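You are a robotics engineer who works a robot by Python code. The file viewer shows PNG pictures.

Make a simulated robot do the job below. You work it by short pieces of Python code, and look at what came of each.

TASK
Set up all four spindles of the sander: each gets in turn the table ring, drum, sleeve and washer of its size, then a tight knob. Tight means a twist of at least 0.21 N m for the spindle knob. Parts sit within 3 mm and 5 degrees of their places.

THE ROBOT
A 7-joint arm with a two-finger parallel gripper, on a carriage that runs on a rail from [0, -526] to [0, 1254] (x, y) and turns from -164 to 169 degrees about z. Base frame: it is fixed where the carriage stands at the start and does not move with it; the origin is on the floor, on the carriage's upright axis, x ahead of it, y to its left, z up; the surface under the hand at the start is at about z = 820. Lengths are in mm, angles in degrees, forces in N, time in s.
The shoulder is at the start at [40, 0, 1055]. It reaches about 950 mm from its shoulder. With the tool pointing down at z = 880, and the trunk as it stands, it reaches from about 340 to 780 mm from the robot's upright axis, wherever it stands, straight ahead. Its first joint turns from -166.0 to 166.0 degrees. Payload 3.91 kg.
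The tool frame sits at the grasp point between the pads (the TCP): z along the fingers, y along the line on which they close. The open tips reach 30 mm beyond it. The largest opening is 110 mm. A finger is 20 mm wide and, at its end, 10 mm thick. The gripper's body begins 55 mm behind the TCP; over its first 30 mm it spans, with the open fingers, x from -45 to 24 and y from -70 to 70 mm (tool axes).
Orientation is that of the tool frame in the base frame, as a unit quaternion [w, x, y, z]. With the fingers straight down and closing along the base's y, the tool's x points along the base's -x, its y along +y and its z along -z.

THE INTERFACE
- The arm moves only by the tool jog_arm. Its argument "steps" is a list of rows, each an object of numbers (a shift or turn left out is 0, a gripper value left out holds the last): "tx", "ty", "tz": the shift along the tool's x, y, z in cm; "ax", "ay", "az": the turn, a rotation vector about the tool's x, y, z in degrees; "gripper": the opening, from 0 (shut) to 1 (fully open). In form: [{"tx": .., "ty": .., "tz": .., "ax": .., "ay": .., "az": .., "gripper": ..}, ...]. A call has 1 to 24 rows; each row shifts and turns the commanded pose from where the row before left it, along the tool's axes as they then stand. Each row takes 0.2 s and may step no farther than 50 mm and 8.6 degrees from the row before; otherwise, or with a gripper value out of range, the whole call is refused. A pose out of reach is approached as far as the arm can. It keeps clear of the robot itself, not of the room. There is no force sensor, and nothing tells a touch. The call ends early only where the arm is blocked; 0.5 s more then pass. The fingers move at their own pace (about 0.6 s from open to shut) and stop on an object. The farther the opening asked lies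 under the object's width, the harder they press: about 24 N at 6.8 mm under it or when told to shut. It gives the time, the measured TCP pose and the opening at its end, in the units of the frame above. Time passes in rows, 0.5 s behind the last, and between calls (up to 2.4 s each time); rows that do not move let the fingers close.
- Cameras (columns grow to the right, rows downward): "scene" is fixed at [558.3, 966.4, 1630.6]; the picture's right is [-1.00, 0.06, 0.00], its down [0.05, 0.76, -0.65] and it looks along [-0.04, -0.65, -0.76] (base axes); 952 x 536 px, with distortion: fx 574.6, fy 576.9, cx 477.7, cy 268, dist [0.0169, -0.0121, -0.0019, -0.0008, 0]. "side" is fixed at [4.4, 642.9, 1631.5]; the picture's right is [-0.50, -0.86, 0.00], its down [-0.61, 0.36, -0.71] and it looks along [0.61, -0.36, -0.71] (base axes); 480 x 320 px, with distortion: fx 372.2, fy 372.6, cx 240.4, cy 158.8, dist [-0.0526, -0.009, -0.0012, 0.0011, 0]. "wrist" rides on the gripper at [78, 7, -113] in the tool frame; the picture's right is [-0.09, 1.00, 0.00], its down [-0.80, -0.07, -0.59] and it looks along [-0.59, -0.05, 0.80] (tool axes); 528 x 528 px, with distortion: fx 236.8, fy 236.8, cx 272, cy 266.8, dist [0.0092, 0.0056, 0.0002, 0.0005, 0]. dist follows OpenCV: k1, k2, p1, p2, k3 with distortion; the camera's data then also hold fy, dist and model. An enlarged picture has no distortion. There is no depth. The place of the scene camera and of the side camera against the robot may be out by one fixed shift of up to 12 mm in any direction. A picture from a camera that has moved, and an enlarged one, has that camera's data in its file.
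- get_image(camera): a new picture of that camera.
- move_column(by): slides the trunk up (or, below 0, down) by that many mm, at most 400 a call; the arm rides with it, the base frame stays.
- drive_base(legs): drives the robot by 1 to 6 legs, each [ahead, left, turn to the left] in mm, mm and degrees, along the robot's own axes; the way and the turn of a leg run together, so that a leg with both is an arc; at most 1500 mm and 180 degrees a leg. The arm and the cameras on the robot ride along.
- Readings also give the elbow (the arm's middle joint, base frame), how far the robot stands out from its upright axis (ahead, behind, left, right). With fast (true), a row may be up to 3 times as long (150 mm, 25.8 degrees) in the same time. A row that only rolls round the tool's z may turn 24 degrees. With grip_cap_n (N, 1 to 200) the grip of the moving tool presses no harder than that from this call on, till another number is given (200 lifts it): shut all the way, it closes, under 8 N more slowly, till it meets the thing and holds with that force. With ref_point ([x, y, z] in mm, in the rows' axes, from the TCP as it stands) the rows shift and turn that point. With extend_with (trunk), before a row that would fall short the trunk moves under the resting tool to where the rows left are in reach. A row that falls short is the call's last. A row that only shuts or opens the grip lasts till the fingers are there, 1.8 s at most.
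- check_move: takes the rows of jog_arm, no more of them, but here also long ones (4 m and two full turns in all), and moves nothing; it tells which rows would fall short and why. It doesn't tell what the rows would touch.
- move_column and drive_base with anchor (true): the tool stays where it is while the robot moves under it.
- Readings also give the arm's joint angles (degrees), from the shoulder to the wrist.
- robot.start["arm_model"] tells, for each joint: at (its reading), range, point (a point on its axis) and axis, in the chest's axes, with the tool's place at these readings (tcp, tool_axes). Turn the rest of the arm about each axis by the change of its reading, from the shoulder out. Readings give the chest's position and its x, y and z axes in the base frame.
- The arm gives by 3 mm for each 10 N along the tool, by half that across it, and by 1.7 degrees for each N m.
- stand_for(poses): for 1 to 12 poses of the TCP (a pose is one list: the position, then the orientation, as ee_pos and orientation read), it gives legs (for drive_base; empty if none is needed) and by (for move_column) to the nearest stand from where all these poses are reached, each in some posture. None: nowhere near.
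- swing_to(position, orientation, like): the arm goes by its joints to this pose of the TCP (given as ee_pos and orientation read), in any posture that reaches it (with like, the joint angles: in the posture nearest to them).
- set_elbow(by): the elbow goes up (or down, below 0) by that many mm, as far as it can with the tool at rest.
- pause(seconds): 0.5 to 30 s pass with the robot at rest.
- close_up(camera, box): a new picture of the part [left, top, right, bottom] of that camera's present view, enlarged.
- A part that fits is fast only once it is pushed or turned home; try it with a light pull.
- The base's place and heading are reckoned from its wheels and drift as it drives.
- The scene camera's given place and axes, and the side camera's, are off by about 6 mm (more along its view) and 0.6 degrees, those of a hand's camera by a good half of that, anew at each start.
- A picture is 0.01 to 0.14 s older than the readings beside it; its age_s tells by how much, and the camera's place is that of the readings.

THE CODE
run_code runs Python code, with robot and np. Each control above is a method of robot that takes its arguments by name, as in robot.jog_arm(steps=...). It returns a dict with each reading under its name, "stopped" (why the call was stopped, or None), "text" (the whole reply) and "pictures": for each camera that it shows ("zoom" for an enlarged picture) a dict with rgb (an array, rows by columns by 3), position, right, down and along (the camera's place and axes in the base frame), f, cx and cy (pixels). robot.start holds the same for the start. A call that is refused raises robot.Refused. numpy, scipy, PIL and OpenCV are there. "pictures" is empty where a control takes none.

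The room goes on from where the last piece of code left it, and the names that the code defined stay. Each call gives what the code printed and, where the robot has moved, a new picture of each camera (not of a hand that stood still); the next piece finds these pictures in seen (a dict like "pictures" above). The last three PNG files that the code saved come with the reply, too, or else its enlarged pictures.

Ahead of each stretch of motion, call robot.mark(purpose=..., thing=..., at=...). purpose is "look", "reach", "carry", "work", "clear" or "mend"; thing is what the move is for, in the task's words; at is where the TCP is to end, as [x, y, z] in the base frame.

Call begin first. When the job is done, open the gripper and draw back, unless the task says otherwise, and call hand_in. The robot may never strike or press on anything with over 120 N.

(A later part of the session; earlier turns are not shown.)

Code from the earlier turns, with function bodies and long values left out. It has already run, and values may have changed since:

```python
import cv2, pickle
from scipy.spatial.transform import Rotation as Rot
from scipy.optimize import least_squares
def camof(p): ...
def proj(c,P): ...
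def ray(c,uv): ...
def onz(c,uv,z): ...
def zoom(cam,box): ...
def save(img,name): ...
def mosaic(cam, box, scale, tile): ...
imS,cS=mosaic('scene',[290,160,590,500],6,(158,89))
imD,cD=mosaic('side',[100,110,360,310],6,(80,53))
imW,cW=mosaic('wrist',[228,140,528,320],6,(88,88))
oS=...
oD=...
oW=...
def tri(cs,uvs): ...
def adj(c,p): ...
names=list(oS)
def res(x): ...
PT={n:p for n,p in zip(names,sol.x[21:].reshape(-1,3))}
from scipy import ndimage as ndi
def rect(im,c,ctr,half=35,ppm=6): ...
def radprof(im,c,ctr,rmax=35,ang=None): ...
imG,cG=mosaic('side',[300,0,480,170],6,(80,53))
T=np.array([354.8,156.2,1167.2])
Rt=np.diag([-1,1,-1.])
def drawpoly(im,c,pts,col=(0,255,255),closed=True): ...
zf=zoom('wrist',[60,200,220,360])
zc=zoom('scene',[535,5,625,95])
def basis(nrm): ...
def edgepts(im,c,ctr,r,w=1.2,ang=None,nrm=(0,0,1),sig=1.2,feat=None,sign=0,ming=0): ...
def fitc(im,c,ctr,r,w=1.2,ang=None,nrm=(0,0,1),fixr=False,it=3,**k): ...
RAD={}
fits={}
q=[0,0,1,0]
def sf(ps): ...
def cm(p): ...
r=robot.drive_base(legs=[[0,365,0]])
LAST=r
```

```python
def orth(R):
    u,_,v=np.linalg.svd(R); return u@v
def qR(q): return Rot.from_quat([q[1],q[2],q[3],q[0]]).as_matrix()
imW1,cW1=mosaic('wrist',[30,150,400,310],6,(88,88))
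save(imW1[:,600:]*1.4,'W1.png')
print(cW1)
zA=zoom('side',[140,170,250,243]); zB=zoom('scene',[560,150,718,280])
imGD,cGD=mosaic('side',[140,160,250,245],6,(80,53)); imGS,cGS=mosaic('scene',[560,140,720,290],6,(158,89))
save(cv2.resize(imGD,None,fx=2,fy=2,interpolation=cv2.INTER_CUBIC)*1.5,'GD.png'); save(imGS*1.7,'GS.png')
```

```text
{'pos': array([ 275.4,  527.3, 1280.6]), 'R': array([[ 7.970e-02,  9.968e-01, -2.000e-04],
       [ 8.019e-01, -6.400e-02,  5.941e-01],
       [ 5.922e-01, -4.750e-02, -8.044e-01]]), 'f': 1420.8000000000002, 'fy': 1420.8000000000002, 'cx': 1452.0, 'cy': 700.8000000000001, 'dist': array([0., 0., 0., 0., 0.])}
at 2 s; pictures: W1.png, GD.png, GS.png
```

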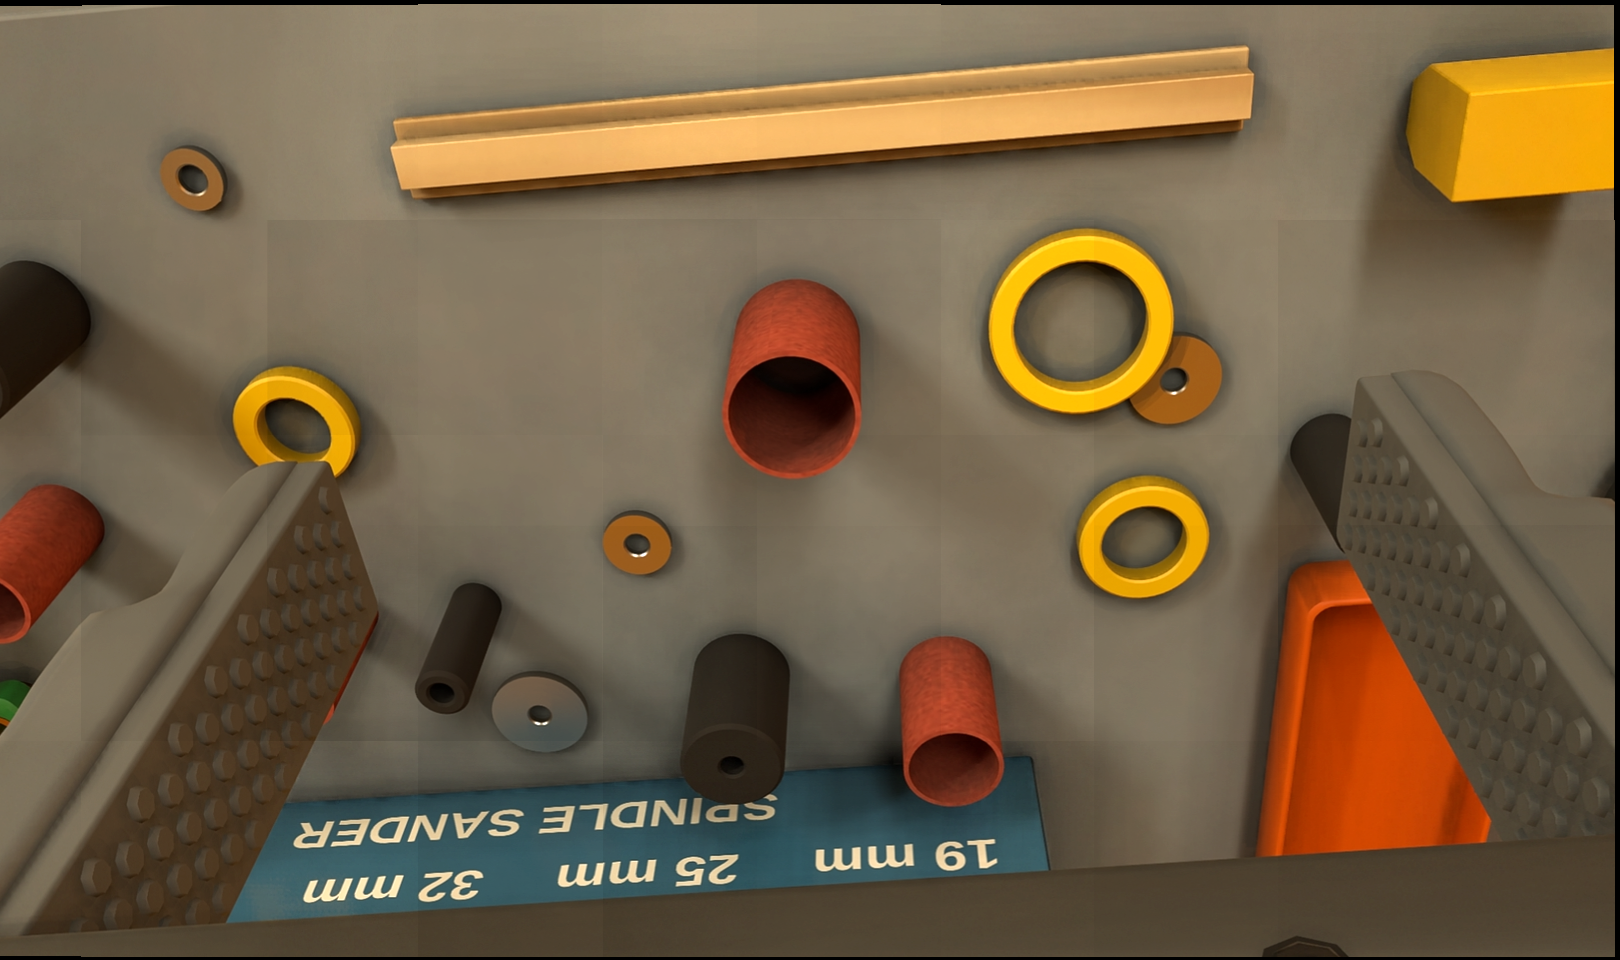

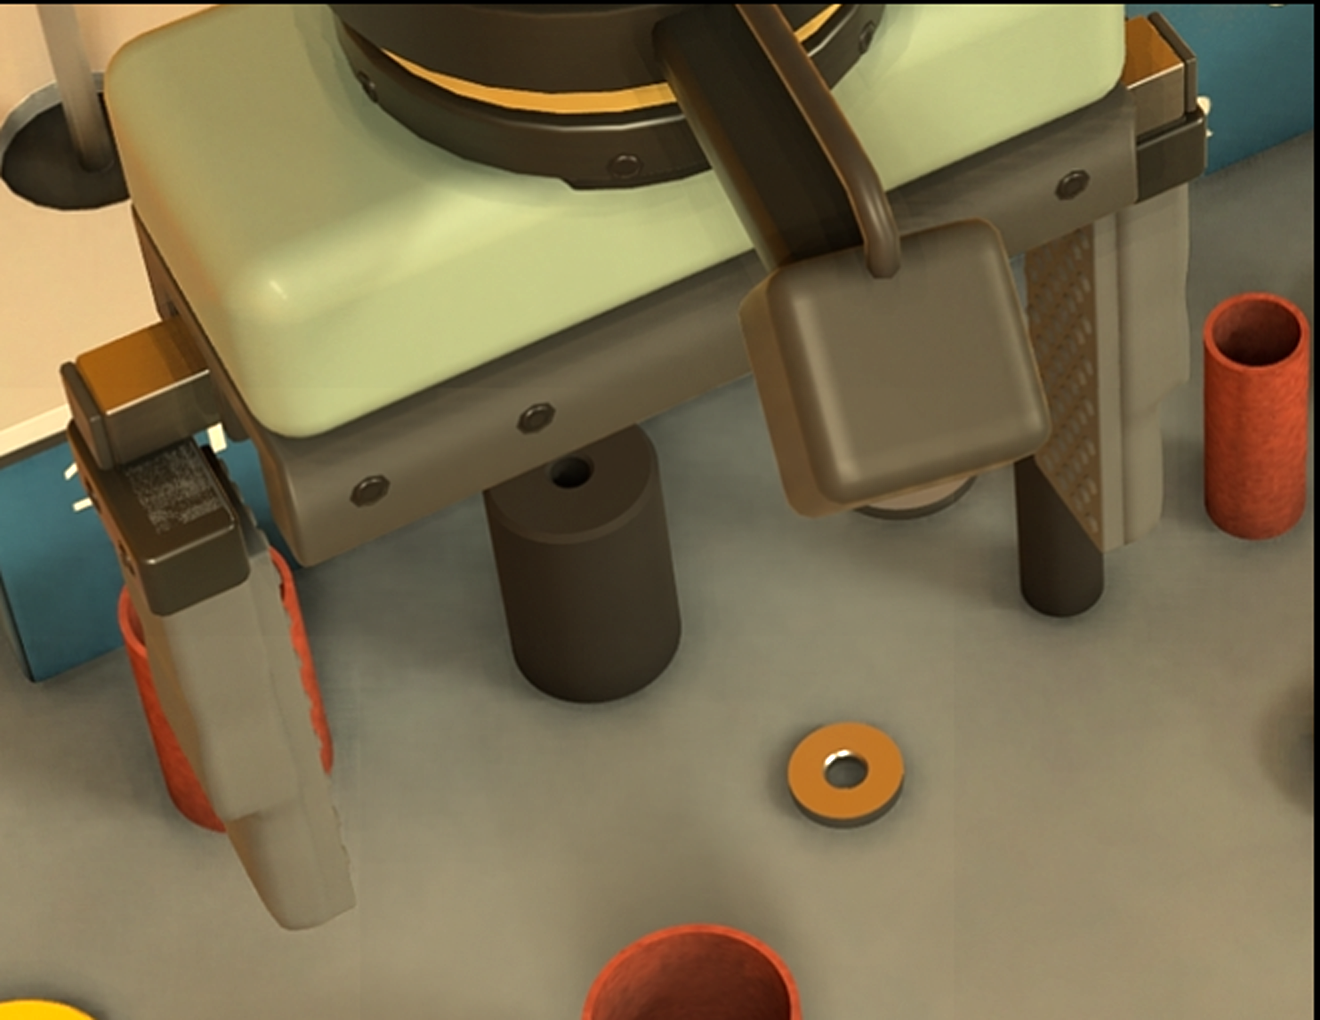

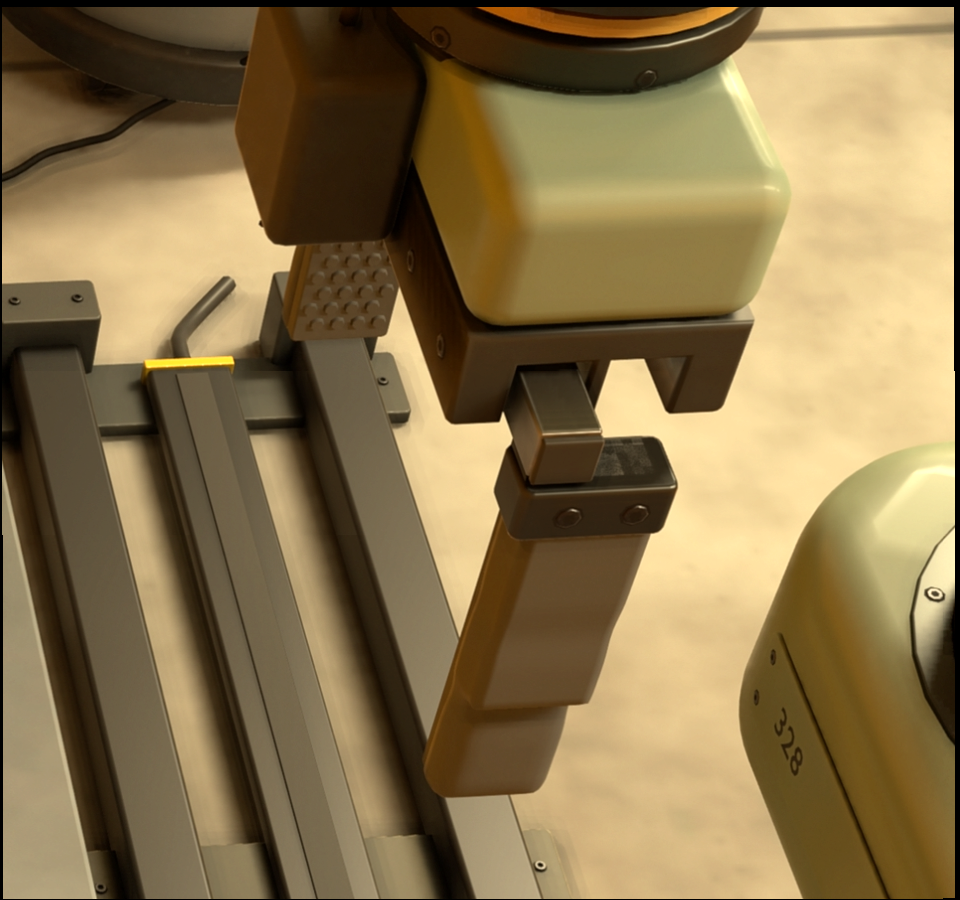

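```python
Z=zf  # start wrist zoom with the -y screws
def nrm_uv(c,uv): return np.array([(uv[0]-c['cx'])/c['f'],(uv[1]-c['cy'])/c['fy']])
def withpose(c,pos,R): c=dict(c); c['pos']=np.array(pos,float); c['R']=R; return c
R0=np.diag([-1,1,-1.])
HE0=(np.array([78,7,-113.]), orth(cW['R'])@R0)   # camera position in tool, rows = camera axes in tool frame
HE0=(R0.T@(cW['pos']-T),HE0[1]); print(HE0)
def toolfromcam(c):  # tool pose as read, from the camera's given pose
    Rtool=orth(c['R']).T@HE0[1]; return c['pos']-Rtool@HE0[0],Rtool
VIEWS={'v0':toolfromcam(cW),'v1':toolfromcam(cW1)}
print(VIEWS['v1'])
OBS=[] # (camera, view, point, normalized xy, sigma)
def addobs(cam,view,pt,c,uv,spx): OBS.append((cam,view,pt,nrm_uv(c,uv),spx/c['f']))
for (tag,n),f in fits.items():
    cam,c={'S':('scene',cS),'D':('side',cD),'W':('wrist',cW)}[tag]
    addobs(cam,'v0',n,c,f['uv'],0.4)
for n in ('cF38','cN38','cN19','cF19'):
    addobs('scene','v0',n,cS,oS[n],1.5); addobs('side','v0',n,cD,oD[n],1.5)
addobs('wrist','v0','cN19',cW,oW['cN19'],1.5)
# wrist view 1: first pose from hand picks
o1=dict(w19=(793,178),w25=(1237,544),w38=(1139,714),sl38=(1392,417),sl32=(1553,769),w32=(1774,380),dr38=(1331,765),dr19=(1041,692))
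s=least_squares(lambda p:np.r_[(proj(adj(cW1,p),[PT[n] for n in o1])-np.array(list(o1.values()))).ravel(),p*0.1],np.zeros(6)); cW1a=adj(cW1,s.x); print(s.x)
for n in ('w19','w25','w38','sl38','sl32','w32','kB','kD'):
    f=fitc(imW1,cW1a,PT[n],RAD[n]); print(n,np.round(f['c']-PT[n],2),round(2*f['r'],2),f['inl'])
    if f['inl']>80: addobs('wrist','v1',n,cW1,f['uv'],0.4)
cZ=camof(zf); cZ2=camof(zc)
for pt,uv in {'g:pc+-':(929,463),'g:pc--':(978,612),'g:pc++':(1957,378),'g:pc-+':(1937,540)}.items(): addobs('wrist','v1',pt,cW1,uv,2)
for pt,uv in {'g:s1+':(722,1034),'g:s2+':(1163,1008)}.items(): addobs('wrist','v0',pt,cW,uv,2)
for pt,uv in {'g:s2-':(168,417),'g:s1-':(387,404)}.items(): addobs('wrist','v0',pt,cZ,uv,1.2)
for pt,uv in {'g:pc++':(355,907),'g:pc+-':(1103,551),'g:s2+':(369,490),'g:s1+':(535,418),'g:s2-':(1072,184)}.items(): addobs('side','v1',pt,cGD,(np.array(uv)-0.5)/2,1)
for pt,uv in {'g:s2+':(408,692),'g:s1+':(462,670),'g:s1-':(586,617),'g:s2-':(635,596),'g:pc--':(496,765),'g:pc+-':(540,795)}.items(): addobs('side','v0',pt,cG,uv,1.2)
for pt,uv in {'g:pc--':(297,339),'g:pc+-':(386,335)}.items(): addobs('scene','v1',pt,cGS,uv,1.5)
for pt,uv in {'g:pc--':(367,214),'g:pc+-':(438,212)}.items(): addobs('scene','v0',pt,cZ2,uv,1.5)
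FIX0={'scene':(cS['pos'],orth(cS['R'])),'side':(cD['pos'],orth(cD['R']))}
def rv(v): return Rot.from_rotvec(np.radians(v)).as_matrix()
def gpt(name,g):
    sg=lambda ch:1 if ch=='+' else -1
    if name[2:4]=='pc': return np.array([sg(name[4])*g[0],sg(name[5])*g[1],30.])
    return np.array([g[2],sg(name[4])*(g[3] if name[3]=='1' else g[4]),g[5]])
def bundle(verbose=True):
    global HE,FIX,TP,GG
    pn=sorted({o[2] for o in OBS if o[2][:2]!='g:'}); vn=list(VIEWS); nv=len(vn)
    def unpack(x):
        F={k:(FIX0[k][0]+x[i:i+3],FIX0[k][1]@rv(x[i+3:i+6]).T) for k,i in (('scene',0),('side',6))}
        H=(HE0[0]+x[12:15],HE0[1]@rv(x[15:18]).T); g=x[18:24]
        V={v:(VIEWS[v][0]+x[24+6*i:27+6*i],rv(x[27+6*i:30+6*i])@VIEWS[v][1]) for i,v in enumerate(vn)}
        P=dict(zip(pn,x[24+6*nv:].reshape(-1,3))); return F,H,g,V,P
    def res(x):
        F,H,g,V,P=unpack(x); r=[]
        for cam,v,pt,xy,sg in OBS:
            p=V[v][0]+V[v][1]@gpt(pt,g) if pt[:2]=='g:' else P[pt]
            q=H[1]@(V[v][1].T@(p-V[v][0])-H[0]) if cam=='wrist' else F[cam][1]@(p-F[cam][0])
            r+=[(q[0]/q[2]-xy[0])/sg,(q[1]/q[2]-xy[1])/sg]
        r+=list(x[0:3]/8)+list(x[3:6]/0.6)+list(x[6:9]/8)+list(x[9:12]/0.6)+list(x[12:15]/3)+list(x[15:18]/0.35)
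        r+=[(g[0]-9.8)/0.4,(g[1]-55.2)/0.4]
        for i,v in enumerate(vn):
            r+=list(x[24+6*i:27+6*i]/np.array([4,4,0.7] if v=='v0' else [0.7]*3))+list(x[27+6*i:30+6*i]/np.array([0.15,0.15,0.8 if v=='v0' else 0.15]))
        for grp in (['kA','kB','kC','kD'],['sl25','sl19','sl32','sl38'],['w19','w25','w32','w38'],['cF38','cN38','cN19','cF19','p19','p25','p32','p38']):
            z=np.array([P[n][2] for n in grp]); r+=list((z-z.mean())/0.08)
        r+=[(np.linalg.norm(P['p19']-P['p38'])-300)/0.5]
        return np.array(r)
    x0=np.r_[np.zeros(18),[9.8,55.2,24,23,44,-62],np.zeros(6*nv),np.array([PT[n] for n in pn]).ravel()]
    s=least_squares(res,x0,loss='soft_l1',f_scale=1.5,x_scale='jac')
    FIX,HE,GG,TP,P=unpack(s.x); PT.update(P)
    if verbose:
        print('cams',np.round(s.x[:12],2)); print('HE',np.round(s.x[12:18],2),'g',np.round(GG,2))
        sd=np.sqrt(np.diag(np.linalg.inv(s.jac.T@s.jac))); print('HE sd',np.round(sd[12:18],2))
        for i,v in enumerate(vn): print(v,np.round(s.x[24+6*i:30+6*i],2))
        e=s.fun[:2*len(OBS)].reshape(-1,2); print('rms',np.sqrt((e**2).mean()))
        for o,ee in zip(OBS,e):
            if np.abs(ee).max()>2.5: print('  big',o[:3],np.round(ee,1))
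bundle()
for n in sorted(PT): 
    if n in RAD or n[0]=='c': print(n,np.round(PT[n],2))
```

```text
(array([  78.2,    5.7, -112.4]), array([[-8.79004162e-02,  9.96129215e-01,  3.23175486e-04],
       [-8.01291037e-01, -7.05147630e-02, -5.94104656e-01],
       [-5.91782216e-01, -5.24810042e-02,  8.04387688e-01]]))
(array([ 353.64260033,  522.25840237, 1168.19818602]), array([[-9.99966132e-01, -8.23007543e-03, -1.47921655e-05],
       [-8.23007728e-03,  9.99966124e-01,  1.30046519e-04],
       [ 1.37213717e-05,  1.30163855e-04, -9.99999991e-01]]))
[ 0.47882263 -1.65431224 -0.13822932  0.17578112 -0.20293596  0.05307201]
w19 [ 0.37 -0.54  0.  ] 19.07 119
w25 [ 0.14 -0.15  0.  ] 25.1 120
w38 [ 0.31 -0.05  0.  ] 38.08 120
sl38 [-0.15 -0.24  0.  ] 38.81 120
sl32 [-0.18  0.54  0.  ] 32.84 111
w32 [-0.09 -0.22  0.  ] 32.15 105
kB [ 1.11 -0.82  0.  ] 16.29 120
kD [ 0.94 -0.6   0.  ] 15.96 112
cams [ -5.78   6.06 -12.52   0.4   -0.19   0.18   1.18   2.39  -0.52   0.08
  -0.29   0.04]
HE [-1.8   1.89  1.68 -0.07 -0.2  -0.1 ] g [  9.67  55.7   23.06  25.27  46.01 -63.48]
HE sd [0.36 0.16 0.41 0.06 0.11 0.08]
v0 [ 0.65  0.38  0.33  0.07 -0.03  0.08]
v1 [ 0.01 -0.07 -0.25 -0.   -0.03 -0.04]
rms 0.5398331450889323
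  big ('side', 'v0', 'cN19') [-1.  -2.6]
cF19 [784.04 585.54 909.91]
cF38 [784.66 155.85 909.91]
cN19 [644.14 585.26 909.9 ]
cN38 [644.84 156.19 909.91]
kA [543.38 108.75 843.08]
kB [393.25 113.84 843.12]
kC [589.19 173.17 843.09]
kD [429.26 183.15 843.12]
p19 [714.52 520.56 909.91]
p25 [714.7  420.56 909.92]
p32 [714.85 320.56 909.92]
p38 [714.98 220.59 909.92]
sl19 [558.44 313.31 879.16]
sl25 [511.6  220.66 879.15]
sl32 [606.95 540.66 879.16]
sl38 [464.22 496.41 879.14]
w19 [395.25 313.   824.07]
w25 [536.74 429.71 824.09]
w32 [487.21 623.57 824.09]
w38 [611.36 377.51 824.08]
at 2 s; pictures: none, as the robot has not moved
```

```python
def fixcam(c,name): return withpose(c,*FIX[name])
def wcam(c,Tp): return withpose(c,Tp[0]+Tp[1]@HE[0],HE[1]@Tp[1].T)
AA=np.radians(np.arange(0,360,4.)); CIRC=np.c_[np.cos(AA),np.sin(AA)]
def solid(ctr,tilt,prof):
    R=rv([tilt[0],tilt[1],0])
    return np.array(ctr)+np.vstack([np.c_[CIRC*r,np.full(len(CIRC),z)] for r,z in prof])@R.T
def hulledges(im,c,X,wmm=1.5,feat=None,n=160,ming=1.0,mask=None):
    uv=proj(c,X); h=cv2.convexHull(uv.astype(np.float32)).reshape(-1,2).astype(float)
    h=np.vstack([h,h[:1]]); d=np.diff(h,axis=0); L=np.linalg.norm(d,axis=1); cs=np.r_[0,np.cumsum(L)]
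    s=(np.arange(n)+0.5)/n*cs[-1]; i=np.searchsorted(cs,s)-1
    p=h[i]+d[i]*((s-cs[i])/L[i])[:,None]; nn=np.c_[d[i,1],-d[i,0]]/L[i][:,None]
    nn*=np.sign(((p-uv.mean(0))*nn).sum(1))[:,None]
    ppm=c['f']/((X.mean(0)-c['pos'])@c['R'][2]); w=wmm*ppm
    t=np.arange(-w-3,w+3,0.25); S=(p[:,None,:]+nn[:,None,:]*t[None,:,None]).astype(np.float32)
    v=cv2.remap(im.astype(np.float32),S[...,0],S[...,1],cv2.INTER_CUBIC)
    if feat is None: g=np.linalg.norm(ndi.gaussian_filter1d(v,4,axis=1,order=1),axis=2)*4
    else: g=-ndi.gaussian_filter1d(feat(v),4,axis=1,order=1)*4
    g=g[:,12:-12]; j=g.argmax(1); gm=g.max(1); ok=(j>0)&(j<g.shape[1]-1)&(gm>ming)
    ok&=(p[:,0]>8)&(p[:,1]>8)&(p[:,0]<im.shape[1]-8)&(p[:,1]<im.shape[0]-8)
    if mask is not None: ok&=mask(p)
    return (p+nn*t[12:-12][j][:,None])[ok],nn[ok],ppm
def fitsolid(views,build,x0,prior,feat=None,ws=(2.0,1.0,0.6),ming=1.0,masks=None):
    x=np.array(x0,float); x0=x.copy()
    for w in ws:
        E=[hulledges(im,c,build(x),w,feat,ming=ming,mask=None if masks is None else masks[k]) for k,(im,c) in enumerate(views)]
        def res(x):
            X=build(x); r=[]
            for (im,c),(p,nn,ppm) in zip(views,E):
                r.append(((p*nn).sum(1)-(nn@proj(c,X).T).max(1))/ppm)
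            return np.r_[np.concatenate(r),(x-x0)/np.array(prior)*0.15]
        s=least_squares(res,x,loss='soft_l1',f_scale=0.2,diff_step=None); s=least_squares(res,s.x,loss='cauchy',f_scale=0.15); x=s.x
    k=0; info=[]
    for p,_,_ in E: e=s.fun[k:k+len(p)]; k+=len(p); info.append((int((np.abs(e)<0.25).sum()),len(p)))
    return x,info,E
fY=lambda v:(v[...,0]+v[...,1]-2*v[...,2])/(v.sum(-1)+30)*200
fR=lambda v:(v[...,0]-v[...,1])/(v.sum(-1)+30)*300
fG=lambda v:(v[...,1]-v[...,0])/(v.sum(-1)+30)*300
fK=lambda v:-np.log(v.sum(-1).clip(1)+10)*60
V0=[(imS,fixcam(cS,'scene')),(imD,fixcam(cD,'side')),(imW,wcam(cW,TP['v0'])),(imW1,wcam(cW1,TP['v1']))]
for n in names:
    if n not in RAD and n[0]!='c': PT[n]=tri([V0[0][1],V0[1][1]],[oS[n],oD[n]])
ringprof=lambda R,h,ch=0.7:[(R-ch,0),(R,ch),(R,h-ch),(R-ch,h)]
for k_ in (19,25,32,38):
    n='r%d'%k_
    x,info,_=fitsolid(V0,lambda x:solid(x[:3],x[3:5],ringprof(x[5],x[6])),[*PT[n][:2],PT[n][2]-9,*( (3.3,-2.5) if k_==38 else (0,0)),k_/2+11,9],[5,5,5,5,5,2,2],fY)
    print(n,np.round(x,2),info); PT[n+'b']=x
drumprof=lambda R,h,ch=1.2:[(R-ch,0),(R,ch),(R,h-ch),(R-ch,h)]
for k_ in (19,25,32,38):
    n='dr%d'%k_
    x,info,_=fitsolid(V0,lambda x:solid(x[:3],(0,0),drumprof(x[3],x[4])),[*PT[n][:2],820,k_/2,60],[5,5,5,2,2],fK)
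    print(n,np.round(x,2),info); PT[n+'b']=x
for k_ in (19,25,32,38):
    n='sl%d'%k_
    x,info,_=fitsolid(V0,lambda x:solid(x[:3],(0,0),[(x[3],0),(x[3],x[4])]),[*PT[n][:2],820,k_/2+2.1,59],[5,5,5,2,2],fR)
    print(n,np.round(x,2),info); PT[n+'b']=x
for k_ in (19,25,32,38): print(np.round(PT['s%d'%k_],1))
zt=zoom('scene',[325,310,360,345]); save(zt['rgb']*1.5,'t.png')
```

```text
r19 [ 4.7996e+02  3.2045e+02  8.2106e+02 -3.7000e-01 -9.1000e-01  2.0870e+01
  8.4300e+00] [(142, 157), (132, 156), (120, 128), (109, 122)]
r25 [ 5.4801e+02  6.1495e+02  8.2087e+02  4.5000e-01 -6.1000e-01  2.3700e+01
  8.9400e+00] [(145, 158), (134, 159), (148, 158), (149, 158)]
r32 [ 5.7588e+02  2.5180e+02  8.2084e+02 -2.7000e-01 -8.2000e-01  2.7190e+01
  8.9200e+00] [(112, 136), (122, 152), (136, 147), (6, 12)]
r38 [463.33 590.97 822.76   4.    -2.12  30.24   9.32] [(147, 160), (123, 157), (133, 152), (148, 160)]
dr19 [558.8  363.88 820.4    9.39  59.52] [(131, 143), (160, 160), (2, 6), (160, 160)]
dr25 [517.41 678.86 820.37  12.4   59.52] [(153, 157), (158, 159), (0, 0), (89, 101)]
dr32 [432.45 246.98 820.35  15.89  59.45] [(151, 154), (160, 160), (160, 160), (143, 149)]
dr38 [599.32 460.63 820.36  18.91  59.48] [(151, 153), (150, 155), (56, 56), (153, 155)]
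sl19 [558.4  313.29 820.38  11.62  59.01] [(133, 145), (157, 160), (104, 106), (54, 66)]
sl25 [511.55 220.65 820.38  14.6   59.  ] [(157, 160), (151, 160), (159, 160), (156, 160)]
sl32 [606.94 540.63 820.41  18.17  58.92] [(160, 160), (129, 156), (160, 160), (136, 149)]
sl38 [464.23 496.41 820.34  21.13  58.84] [(160, 160), (160, 160), (146, 159), (160, 160)]
[715.  519.4 982.8]
[714.9 420.1 983.9]
[715.2 319.2 982.6]
[715.2 220.1 984.3]
at 2 s; pictures: t.png
```

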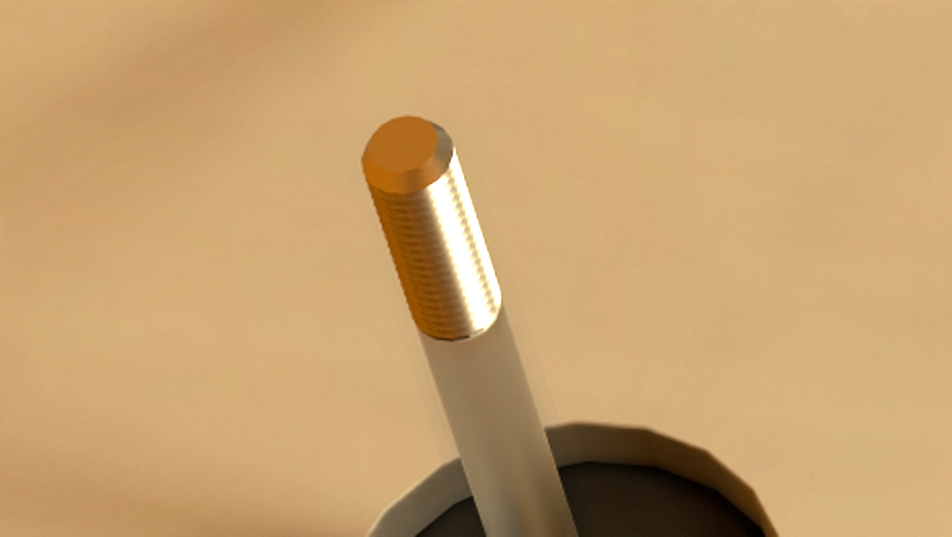

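```python
np.set_printoptions(suppress=True,linewidth=160)
from scipy.spatial.transform import Slerp
CMD=[TP['v1'][0].copy(),TP['v1'][1].copy()]   # my reckoning of the commanded pose
OFF=[np.zeros(3),np.eye(3)]
def ori(yaw=0,tilt=(0,0)): return rv([tilt[0],tilt[1],0])@rv([0,0,yaw])@R0
def rvec(R): return np.degrees(Rot.from_matrix(R).as_rotvec())
def plan(wps,start=None,acc=500.,wmax=40.):
    # wps: dicts p, R (opt), v (speed on the way to it), r (corner radius at it), g (opening mm from the start of this leg)
    p0,Rs=start if start is not None else CMD
    P=[np.array(p0,float)]+[np.array(w['p'],float) for w in wps]; Rl=[Rs]
    for w in wps: Rl.append(w.get('R',Rl[-1]) if w.get('R') is not None else Rl[-1])
    n=len(wps); L=[max(np.linalg.norm(P[i+1]-P[i]),1e-6) for i in range(n)]
    rad=[0]+[min(wps[i].get('r',30),L[i]*(0.5 if i>0 else 0.9),L[i+1]*(0.5 if i<n-2 else 0.9)) for i in range(n-1)]+[0]
    pts=[];par=[]
    for i in range(n):
        a,b=rad[i]/L[i],1-rad[i+1]/L[i]
        for u in np.linspace(a,b,max(int(L[i]*(b-a)*2),40),endpoint=(i==n-1)): pts.append(P[i]+(P[i+1]-P[i])*u); par.append(i+u)
        if i<n-1 and rad[i+1]>0:
            A=P[i]+(P[i+1]-P[i])*b; c=rad[i+1]/L[i+1]; C=P[i+1]+(P[i+2]-P[i+1])*c
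            for u in np.linspace(0,1,60,endpoint=False):
                pts.append((1-u)**2*A+2*u*(1-u)*P[i+1]+u*u*C); par.append((1-u)**2*(i+b)+2*u*(1-u)*(i+1)+u*u*(i+1+c))
    pts=np.array(pts);par=np.array(par); sl=Slerp(np.arange(n+1),Rot.from_matrix(np.array(Rl))); rots=sl(np.clip(par,0,n))
    dl=np.linalg.norm(np.diff(pts,axis=0),axis=1); da=np.degrees((rots[:-1].inv()*rots[1:]).magnitude())
    seg=np.minimum(par.astype(int),n-1); vl=np.array([wps[i].get('v',220) for i in seg],float)
    ds=np.maximum(np.maximum(dl,da*1.5),1e-6)
    vmax=np.minimum(vl[1:]*ds/np.maximum(dl,1e-9),wmax*ds/np.maximum(da,1e-9)); v=np.r_[0,vmax]; v[-1]=0
    for k in range(1,len(v)): v[k]=min(v[k],np.sqrt(v[k-1]**2+2*acc*ds[k-1]))
    for k in range(len(v)-2,-1,-1): v[k]=min(v[k],np.sqrt(v[k+1]**2+2*acc*ds[k]))
    t=np.r_[0,np.cumsum(2*ds/np.maximum(v[:-1]+v[1:],1e-6))]; N=max(int(np.ceil(t[-1]/0.2)),1)
    ts=np.arange(1,N+1)/N*t[-1]; out=[]
    for tt in ts:
        u=np.interp(tt,t,par); p=np.array([np.interp(tt,t,pts[:,j]) for j in range(3)]); i=min(int(u-1e-9),n-1)
        gs=[w['g'] for w in wps[:i+1] if 'g' in w]
        out.append((p,sl(min(u,n)).as_matrix(),gs[-1] if gs else None))
    return out
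def rows_of(poses,start):
    p,R=start; rows=[]
    for q,Q,g in poses:
        d=R.T@(q-p)/10; a=rvec(R.T@Q)
        row=dict(tx=float(d[0]),ty=float(d[1]),tz=float(d[2]),ax=float(a[0]),ay=float(a[1]),az=float(a[2]))
        if g is not None: row['gripper']=float(np.clip(g/110,0,1))
        rows.append(row); p,R=q,Q
    return rows
LOG=[]
def run(poses,quiet=False,**kw):
    global LAST
    k=int(np.ceil(len(poses)/24)); n=int(np.ceil(len(poses)/k))
    for i in range(0,len(poses),n):
        ch=poses[i:i+n]; r=robot.jog_arm(steps=rows_of(ch,CMD),**kw); LAST=r
        CMD[0],CMD[1]=ch[-1][0].copy(),ch[-1][1].copy()
        LOG.append((CMD[0].copy(),CMD[1].copy(),np.array(r['ee_pos']),qR(r['orientation']),r['joint angles'],r['gripper_width']))
        if not quiet: print('rows',len(ch),'t',r['t'],'cmd',np.round(CMD[0],1),'read-cmd',np.round(np.array(r['ee_pos'])-CMD[0],1),np.round(rvec(qR(r['orientation'])@CMD[1].T),2),'w',r['gripper_width'],'q',r['joint angles'])
        if r['stopped']: print('STOPPED',r['stopped'],r['text']); raise RuntimeError('stopped')
    return r
def hold(n,g=None,start=None):
    s=start if start is not None else CMD
    return [(s[0].copy(),s[1].copy(),g)]*n
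def mark(purpose,thing,at): robot.mark(purpose=purpose,thing=thing,at=[float(a) for a in at])
TZ=820.2
Rg=ori(0,(3.6,-2.3)); up=-Rg[:,2]
G38=np.array([463.33,590.97,822.4])+up*(4.5+30)
ps=plan([dict(p=G38+up*90,R=Rg,g=78,r=50),dict(p=G38+up*22,v=150)])
print(robot.check_move(steps=rows_of(ps,CMD))['text'])
mark('reach','38 mm table ring',G38)
r=run(ps); print(r['text'])
```

```text
every row is in reach
rows 11 t 5.1 cmd [461.1 587.4 878.7] read-cmd [-0.3 -1.4 -0.6] [ 0.07 -0.21 -0.23] w 78.0 q [-29.2, 31.4, -3.2, 114.6, 7.4, 30.3, 20.7]
t: 5.1
ee_pos: [460.8, 586.0, 878.1]
orientation: [0.022, 0.002, 0.999, 0.032]
gripper_width: 78.0
joint angles: [-29.2, 31.4, -3.2, 114.6, 7.4, 30.3, 20.7]
elbow: [240.5, 477.2, 1361.0]
joints allow a turn about the tool's z of: [200.0, -250.0]
trunk travel left (down, up): [-500.0, 90.0]
robot x, y, heading: [0.4, 367.5, 0.9]
stands out: [511.0, 209.0, 1101.0, 1101.0]
chest position: [0.1, 363.9, 1054.8]
chest axes: [[1.0, 0.0063, 0.0001], [-0.0063, 1.0, 0.0001], [-0.0001, -0.0001, 1.0]]
at 5 s; pictures: scene, wrist, side
```

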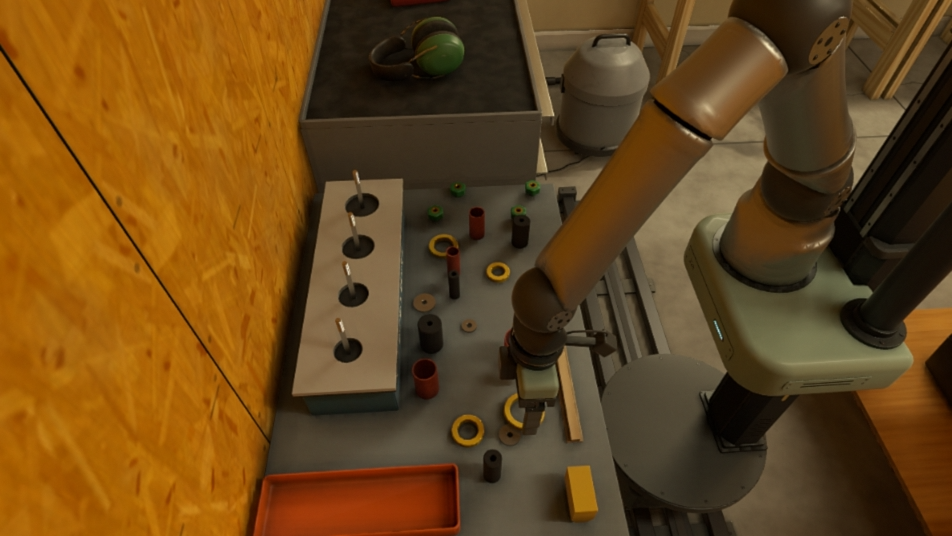

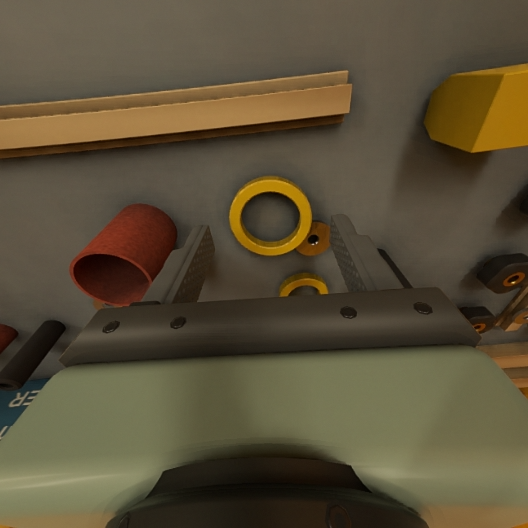

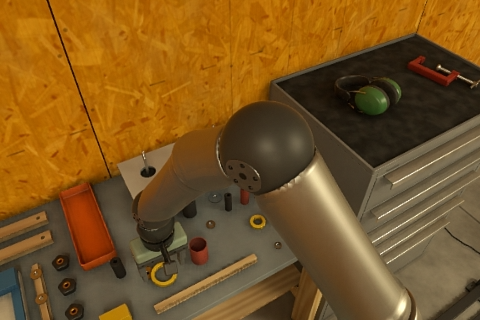

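```python
# ---- world model for wrist pose fixes
SOL={};CIR={};LIN={}
for k_ in (19,25,32,38):
    x=PT['r%db'%k_]; SOL['r%d'%k_]=(solid(x[:3],x[3:5],ringprof(x[5],x[6])),fY)
    x=PT['dr%db'%k_]; SOL['dr%d'%k_]=(solid(x[:3],(0,0),drumprof(x[3],x[4])),fK)
    x=PT['sl%db'%k_]; SOL['sl%d'%k_]=(solid(x[:3],(0,0),[(x[3],0),(x[3],x[4])]),fR)
    CIR['sl%d'%k_]=(PT['sl%d'%k_],k_/2+0.38); CIR['w%d'%k_]=(PT['w%d'%k_],k_/2+0.05); CIR['p%d'%k_]=(PT['p%d'%k_],k_/2+11.5)
for n in 'ABCD': CIR['k'+n]=(PT['k'+n],8.05)
def lineedges(im,c,A,B,wmm=1.5,n=60,ming=1.0,mask=None):
    X=A+(B-A)*np.linspace(0.02,0.98,n)[:,None]; dep=(X-c['pos'])@c['R'][2]; X=X[dep>30]; dep=dep[dep>30]
    if len(X)<3: return np.zeros((0,2)),np.zeros((0,2)),X,dep
    p=proj(c,X); d=proj(c,X+(B-A)*1e-3)-p; nn=np.c_[d[:,1],-d[:,0]]; nn/=np.linalg.norm(nn,axis=1)[:,None]
    ppm=c['f']/dep; w=wmm*np.median(ppm); t=np.arange(-w-3,w+3,0.25); S=(p[:,None,:]+nn[:,None,:]*t[None,:,None]).astype(np.float32)
    v=cv2.remap(im.astype(np.float32),S[...,0],S[...,1],cv2.INTER_CUBIC)
    g=np.linalg.norm(ndi.gaussian_filter1d(v,4,axis=1,order=1),axis=2)[:,12:-12]*4; j=g.argmax(1)
    ok=(j>0)&(j<g.shape[1]-1)&(g.max(1)>ming)&(p[:,0]>15)&(p[:,1]>15)&(p[:,0]<im.shape[1]-15)&(p[:,1]<im.shape[0]-15)
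    if mask is not None: ok&=mask(p)
    return (p+nn*t[12:-12][j][:,None])[ok],nn[ok],X[ok],ppm[ok]
def gripmask(c,shape,width,held=None):
    ct=withpose(c,HE[0],HE[1]); m=np.ones(shape[:2],np.uint8)
    def fill(X): cv2.fillConvexPoly(m,np.clip(cv2.convexHull(proj(ct,X).astype(np.float32)),-2e4,2e4).astype(np.int32),0)
    h=width/2
    for s in (1,-1):
        fill([(x,s*y,z) for x in(-10.7,10.7) for y,z in((h-1,30.7),(h+11,30.7),(h+16,5),(h+17,-55),(h-1,-55))])
    fill([(x,y,z) for x in (24,) for y in(-57,57) for z in(-54,-105)])
    if held is not None: fill(held)
    return m
def mfun(m): return lambda p:m[np.clip(p[:,1].astype(int),0,m.shape[0]-1),np.clip(p[:,0].astype(int),0,m.shape[1]-1)]>0
def wpose(im,c,guess,width,held=None,skip=(),sp=1.5,sa=0.3,ws=(3.0,1.2,0.6),show=None):
    mk=mfun(gripmask(c,im.shape,width,held)); x=np.zeros(6); TPx=lambda x:(guess[0]+x[:3],rv(x[3:])@guess[1])
    for w in ws:
        cc=wcam(c,TPx(x)); E=[]
        vis=lambda p:(p-cc['pos'])@cc['R'][2]>45
        for n,(X,ft) in SOL.items():
            if n in skip or not vis(X.mean(0)): continue
            p,nn,ppm=hulledges(im,cc,X,w,ft,n=80,ming=1.5,mask=mk)
            if len(p)>8: E.append((n,'h',p,nn,X,ppm))
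        for n,(ctr,r_) in CIR.items():
            if n in skip or not vis(ctr): continue
            p,nn,ppm=hulledges(im,cc,solid(ctr,(0,0),[(r_,0)]),w*0.7,None,n=80,ming=2,mask=mk)
            if len(p)>8: E.append((n,'h',p,nn,solid(ctr,(0,0),[(r_,0)]),ppm))
        for n,(A,B) in LIN.items():
            if n in skip: continue
            p,nn,X,ppm=lineedges(im,cc,A,B,w*0.7,n=100,ming=2,mask=mk)
            if len(p)>5: E.append((n,'l',p,nn,X,ppm))
        def res(x):
            cc=wcam(c,TPx(x)); r=[]
            for n,t,p,nn,X,ppm in E:
                r.append(((p*nn).sum(1)-(nn@proj(cc,X).T).max(1))/ppm if t=='h' else ((p-proj(cc,X))*nn).sum(1)/ppm)
            return np.r_[np.concatenate(r),x[:3]/sp*0.5,x[3:]/sa*0.5]
        nres=len(res(x))
        def loss(fs,kind):
            def f(z):
                o=np.empty((3,len(z)))
                if kind: t=1+z; o[0]=np.log1p(z);o[1]=1/t;o[2]=-1/t**2
                else: t=1+z; o[0]=2*(t**.5-1);o[1]=t**-.5;o[2]=-.5*t**-1.5
                o[0,-6:]=z[-6:];o[1,-6:]=1;o[2,-6:]=0; return o
            return f
        s=least_squares(res,x,loss=loss(0,0),f_scale=0.25); s=least_squares(res,s.x,loss=loss(0,1),f_scale=0.18); x=s.x
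    k=0;info=[]
    for n,t,p,nn,X,ppm in E: e=s.fun[k:k+len(p)];k+=len(p); info.append('%s:%d/%d'%(n,(np.abs(e)<0.25).sum(),len(p)))
    sd=np.sqrt(np.diag(np.linalg.inv(s.jac.T@s.jac)))*0.5
    print('vision-guess',np.round(x,2),'sd',np.round(sd,2),' '.join(info))
    if show:
        o=np.ascontiguousarray(np.clip(im*1.4,0,255).astype(np.uint8)); k=0
        for n,t,p,nn,X,ppm in E:
            e=s.fun[k:k+len(p)];k+=len(p)
            for pp,ee in zip(p,e): cv2.circle(o,(int(pp[0]),int(pp[1])),2,(0,255,0) if abs(ee)<0.25 else (255,0,255),-1)
        save(cv2.resize(o,None,fx=0.5,fy=0.5,interpolation=cv2.INTER_AREA),show)
    return TPx(x)
def fitline(views,A,B,free='xz'):
    A=np.array(A,float);B=np.array(B,float); ix=['xyz'.index(k) for k in free]
    def AB(x):
        a=A.copy();b=B.copy(); a[ix[0]]+=x[0]; b[ix[0]]+=x[1]
        if len(ix)>1: a[ix[1]]+=x[2]; b[ix[1]]+=x[2]
        return a,b
    x=np.zeros(3)
    for w in (1.5,0.7):
        a,b=AB(x); E=[(c,)+lineedges(im,c,a,b,w,n=100,ming=1.5) for im,c in views]; E=[e for e in E if len(e[1])>3]
        U=[((e[3]-a)@(b-a))/((b-a)@(b-a)) for e in E]
        def res(x):
            a,b=AB(x); return np.r_[np.concatenate([((p-proj(c,a+(b-a)*u[:,None]))*nn).sum(1)/ppm for (c,p,nn,X,ppm),u in zip(E,U)]),x*0.05]
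        s=least_squares(res,x,loss='soft_l1',f_scale=0.2); s=least_squares(res,s.x,loss='cauchy',f_scale=0.15); x=s.x
    print(np.round(AB(x),2).tolist(),(np.abs(s.fun)<0.25).sum(),len(s.fun)); return AB(x)
cs_,cw1_=V0[0][1],V0[3][1]
a1=tri([cs_,cw1_],[(1538,808),(1002,189)]);a2=tri([cs_,cw1_],[(1689,1673),(1851,118)]);b1=tri([cs_,cw1_],[(1583,805),(991,147)]);b2=tri([cs_,cw1_],[(1740,1670),(1853,72)])
print(a1,a2,b1,b2)
zz=np.mean([a1[2],a2[2],b1[2],b2[2]])
for p_ in (a1,a2,b1,b2): p_[2]=zz
LIN['strip_a']=fitline(V0,a1,a2); LIN['strip_b']=fitline(V0,b1,b2)
def wview(box=(40,40,490,310),scale=5): return mosaic('wrist',list(box),scale,(105,105))
im,c=wview(); VP=wpose(im,c,CMD,78,show='w.png')
```

```text
[401.21218751 380.4680802  831.69829717] [400.6594741  640.17724801 832.24635292] [388.39090513 380.80233535 832.55642967] [388.04618827 639.80189989 831.13043679]
[[401.22, 380.47, 832.03], [400.65, 640.18, 832.03]] 385 385
[[388.38, 380.8, 831.71], [387.79, 639.8, 831.71]] 376 376
vision-guess [-0.14 -0.12  0.06 -0.01 -0.17 -0.06] sd [0.11 0.14 0.12 0.1  0.11 0.04] r25:37/37 dr25:17/17 r38:52/75 sl38:53/53 w25:6/9 w32:41/43 sl38:59/59 strip_a:67/67 strip_b:56/56
at 5 s; pictures: w.png
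```

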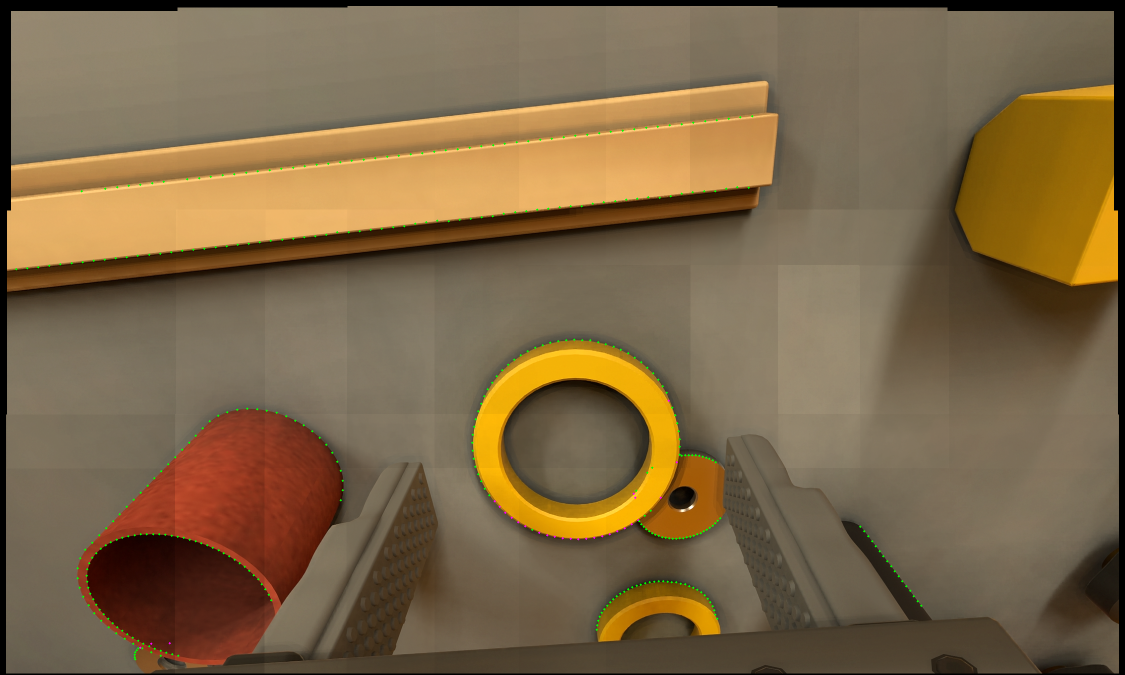

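```python
LIN['pl_near']=fitline(V0[:2],PT['cN38'],PT['cN19'],'x'); LIN['pl_far']=fitline(V0[:2],PT['cF38'],PT['cF19'],'x')
LIN['pl_38']=fitline(V0[:2],PT['cN38'],PT['cF38'],'y'); LIN['pl_19']=fitline(V0[:2],PT['cN19'],PT['cF19'],'y')
def grip(ps,cap,expect):
    p,R,_=ps[-1]
    r=run(ps+[(p,R,None),(p,R,0)],grip_cap_n=cap); w=r['gripper_width']
    assert expect-3.5<w<expect+1.5, 'width %.1f'%w
    return r
def gone(n): SOL.pop(n,None); CIR.pop(n,None)
r=grip(plan([dict(p=G38,v=60)]),12,60); gone('r38')
S={k:PT['p%d'%k][:2].copy() for k in (19,25,32,38)}; PZ=909.9
mark('carry','38 mm table ring',[*S[38],PZ+30.7])
ps=plan([dict(p=G38+up*40,v=120,r=15),dict(p=[470,580,985],R=ori(),r=70),dict(p=[*S[38],1050],r=30),dict(p=[*S[38],PZ+34.5+22],v=150)])
print(robot.check_move(steps=rows_of(ps,CMD))['text'],len(ps))
r=run(ps)
```

```text
[[644.35, 156.19, 909.91], [643.71, 585.26, 909.9]] 103 103
[[785.08, 155.85, 909.91], [784.39, 585.54, 909.91]] 197 200
[[644.84, 155.51, 909.91], [784.66, 155.73, 909.91]] 196 199
[[644.14, 585.82, 909.9], [784.04, 585.73, 909.91]] 140 203
rows 5 t 7.2 cmd [461.9 588.8 856.8] read-cmd [ 0.1 -2.2 -1.2] [-0.16 -0.1  -0.12] w 58.3 q [-28.9, 34.3, -2.8, 114.6, 7.8, 27.7, 20.4]
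every row is in reach 18
rows 18 t 11.1 cmd [715.  220.6 966.4] read-cmd [ 0.5 -0.6 -0.9] [ 0.23  0.   -0.11] w 58.0 q [8.1, 55.9, -10.4, 51.1, 9.2, 73.6, -16.1]
at 11 s; pictures: scene, wrist, side
```

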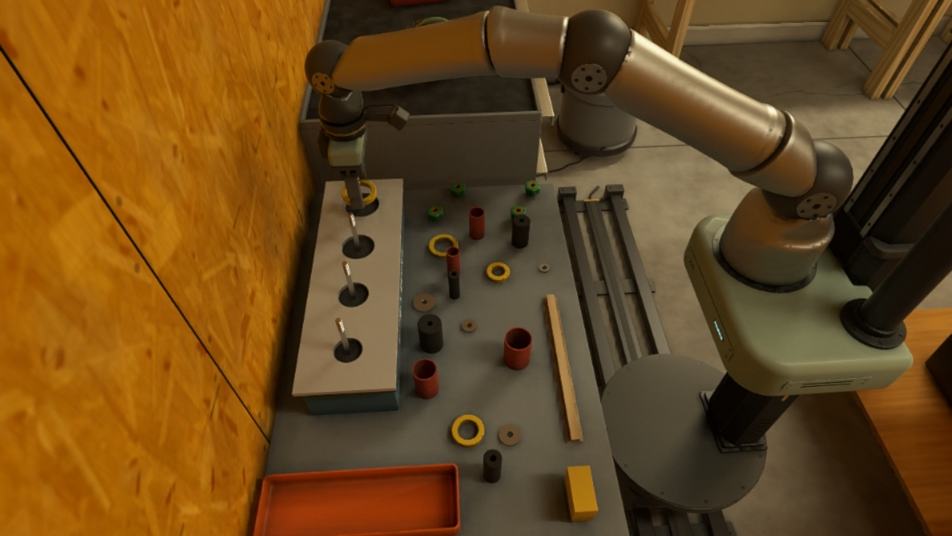

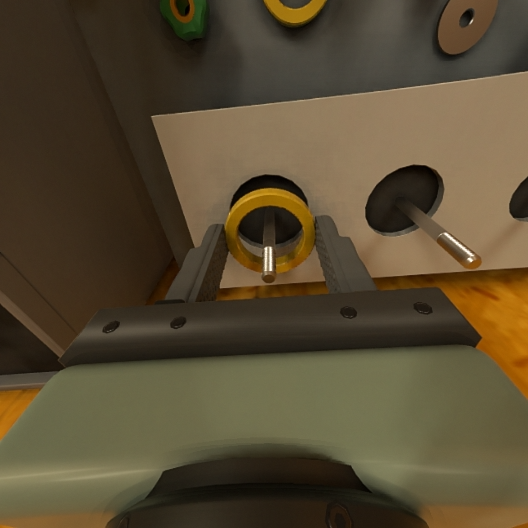

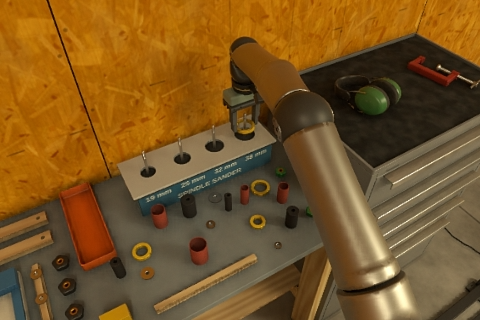

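```python
def around(cam,p,half=None):
    c0=camof(robot.start['pictures'][cam]); c0=fixcam(c0,cam); uv=proj(c0,p)[0]
    if cam=='scene':
        b=[uv[0]-79,uv[1]-44.5,uv[0]+79,uv[1]+44.5]
        z=zoom(cam,b); return z['rgb'],fixcam(camof(z),cam)
    im,c=mosaic(cam,[int(uv[0]-40),int(uv[1]-36),int(uv[0]+40),int(uv[1]+36)],6,(80,53)); return im,fixcam(c,cam)
def heldbox(r_,z0,z1): return [(r_*np.cos(a),r_*np.sin(a),z) for a in AA[::5] for z in (z0,z1)]
def crop(im,c,p,hw=200,hh=200,sc=1.0):
    uv=proj(c,p)[0]; M=np.array([[sc,0,hw-sc*uv[0]],[0,sc,hh-sc*uv[1]]]); return cv2.warpAffine(im,M,(2*hw,2*hh),flags=cv2.INTER_CUBIC)
def dots(im,p,col=(0,255,0),r=1):
    o=np.ascontiguousarray(np.clip(im*1.5,0,255).astype(np.uint8))
    for pp in p: cv2.circle(o,(int(round(pp[0])),int(round(pp[1]))),r,col,-1)
    return o
im,c=wview((100,0,528,310)); VP=wpose(im,c,CMD,58,held=heldbox(31.5,24,36),show='w.png')
ctr=CMD[0]-[0,0,34.5]
VW=[(im,wcam(c,VP)),around('scene',ctr),around('side',ctr)]
def fingermask(c,shape,Tp,width,sides=(1,-1)):
    m=np.ones(shape[:2],np.uint8); h=width/2
    for s in sides:
        X=np.array([(x,s*y,z) for x in(-10.7,10.7) for y,z in((h-1,30.7),(h+11,30.7),(h+16,5),(h+17,-55),(h-1,-55))])@Tp[1].T+Tp[0]
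        cv2.fillConvexPoly(m,np.clip(cv2.convexHull(proj(c,X).astype(np.float32)),-2e4,2e4).astype(np.int32),0)
    return mfun(m)
MK=[fingermask(cc,ii.shape,VP,58) for ii,cc in VW]
x,info,E=fitsolid(VW,lambda x:solid(x[:3],x[3:5],ringprof(30.0,x[5],0.8)),[*ctr,0,0,10],[3,3,3,3,3,1],fY,masks=MK); print(np.round(x,2),info,S[38])
x2,info,E=fitsolid(VW,lambda x:solid(x[:3],x[3:5],ringprof(x[6],x[5],x[7])),[*x,30,0.8],[3,3,3,3,3,1,1,0.5],None,ws=(0.6,0.5),masks=MK); print(np.round(x2,2),info)
save(np.hstack([crop(dots(ii,e[0]),cc,ctr,280,280,s_) for (ii,cc),e,s_ in zip(VW,E,(1,2,2.8))]),'h.png')
```

```text
vision-guess [-0.13  0.59  2.21  0.28 -0.05 -0.03] sd [0.14 0.14 0.12 0.06 0.06 0.03] r32:20/20 p25:24/24 p32:73/74 w38:54/54 p38:28/34 kC:50/51 pl_far:54/54 pl_38:62/62
[715.6  221.41 934.55  -0.42  -1.46   9.01] [(102, 115), (44, 79), (81, 92)] [714.97927924 220.58858056]
[715.5  221.32 933.75  -0.01  -0.07  10.62  29.83   0.82] [(109, 119), (74, 84), (38, 45)]
at 11 s; pictures: w.png, h.png
```

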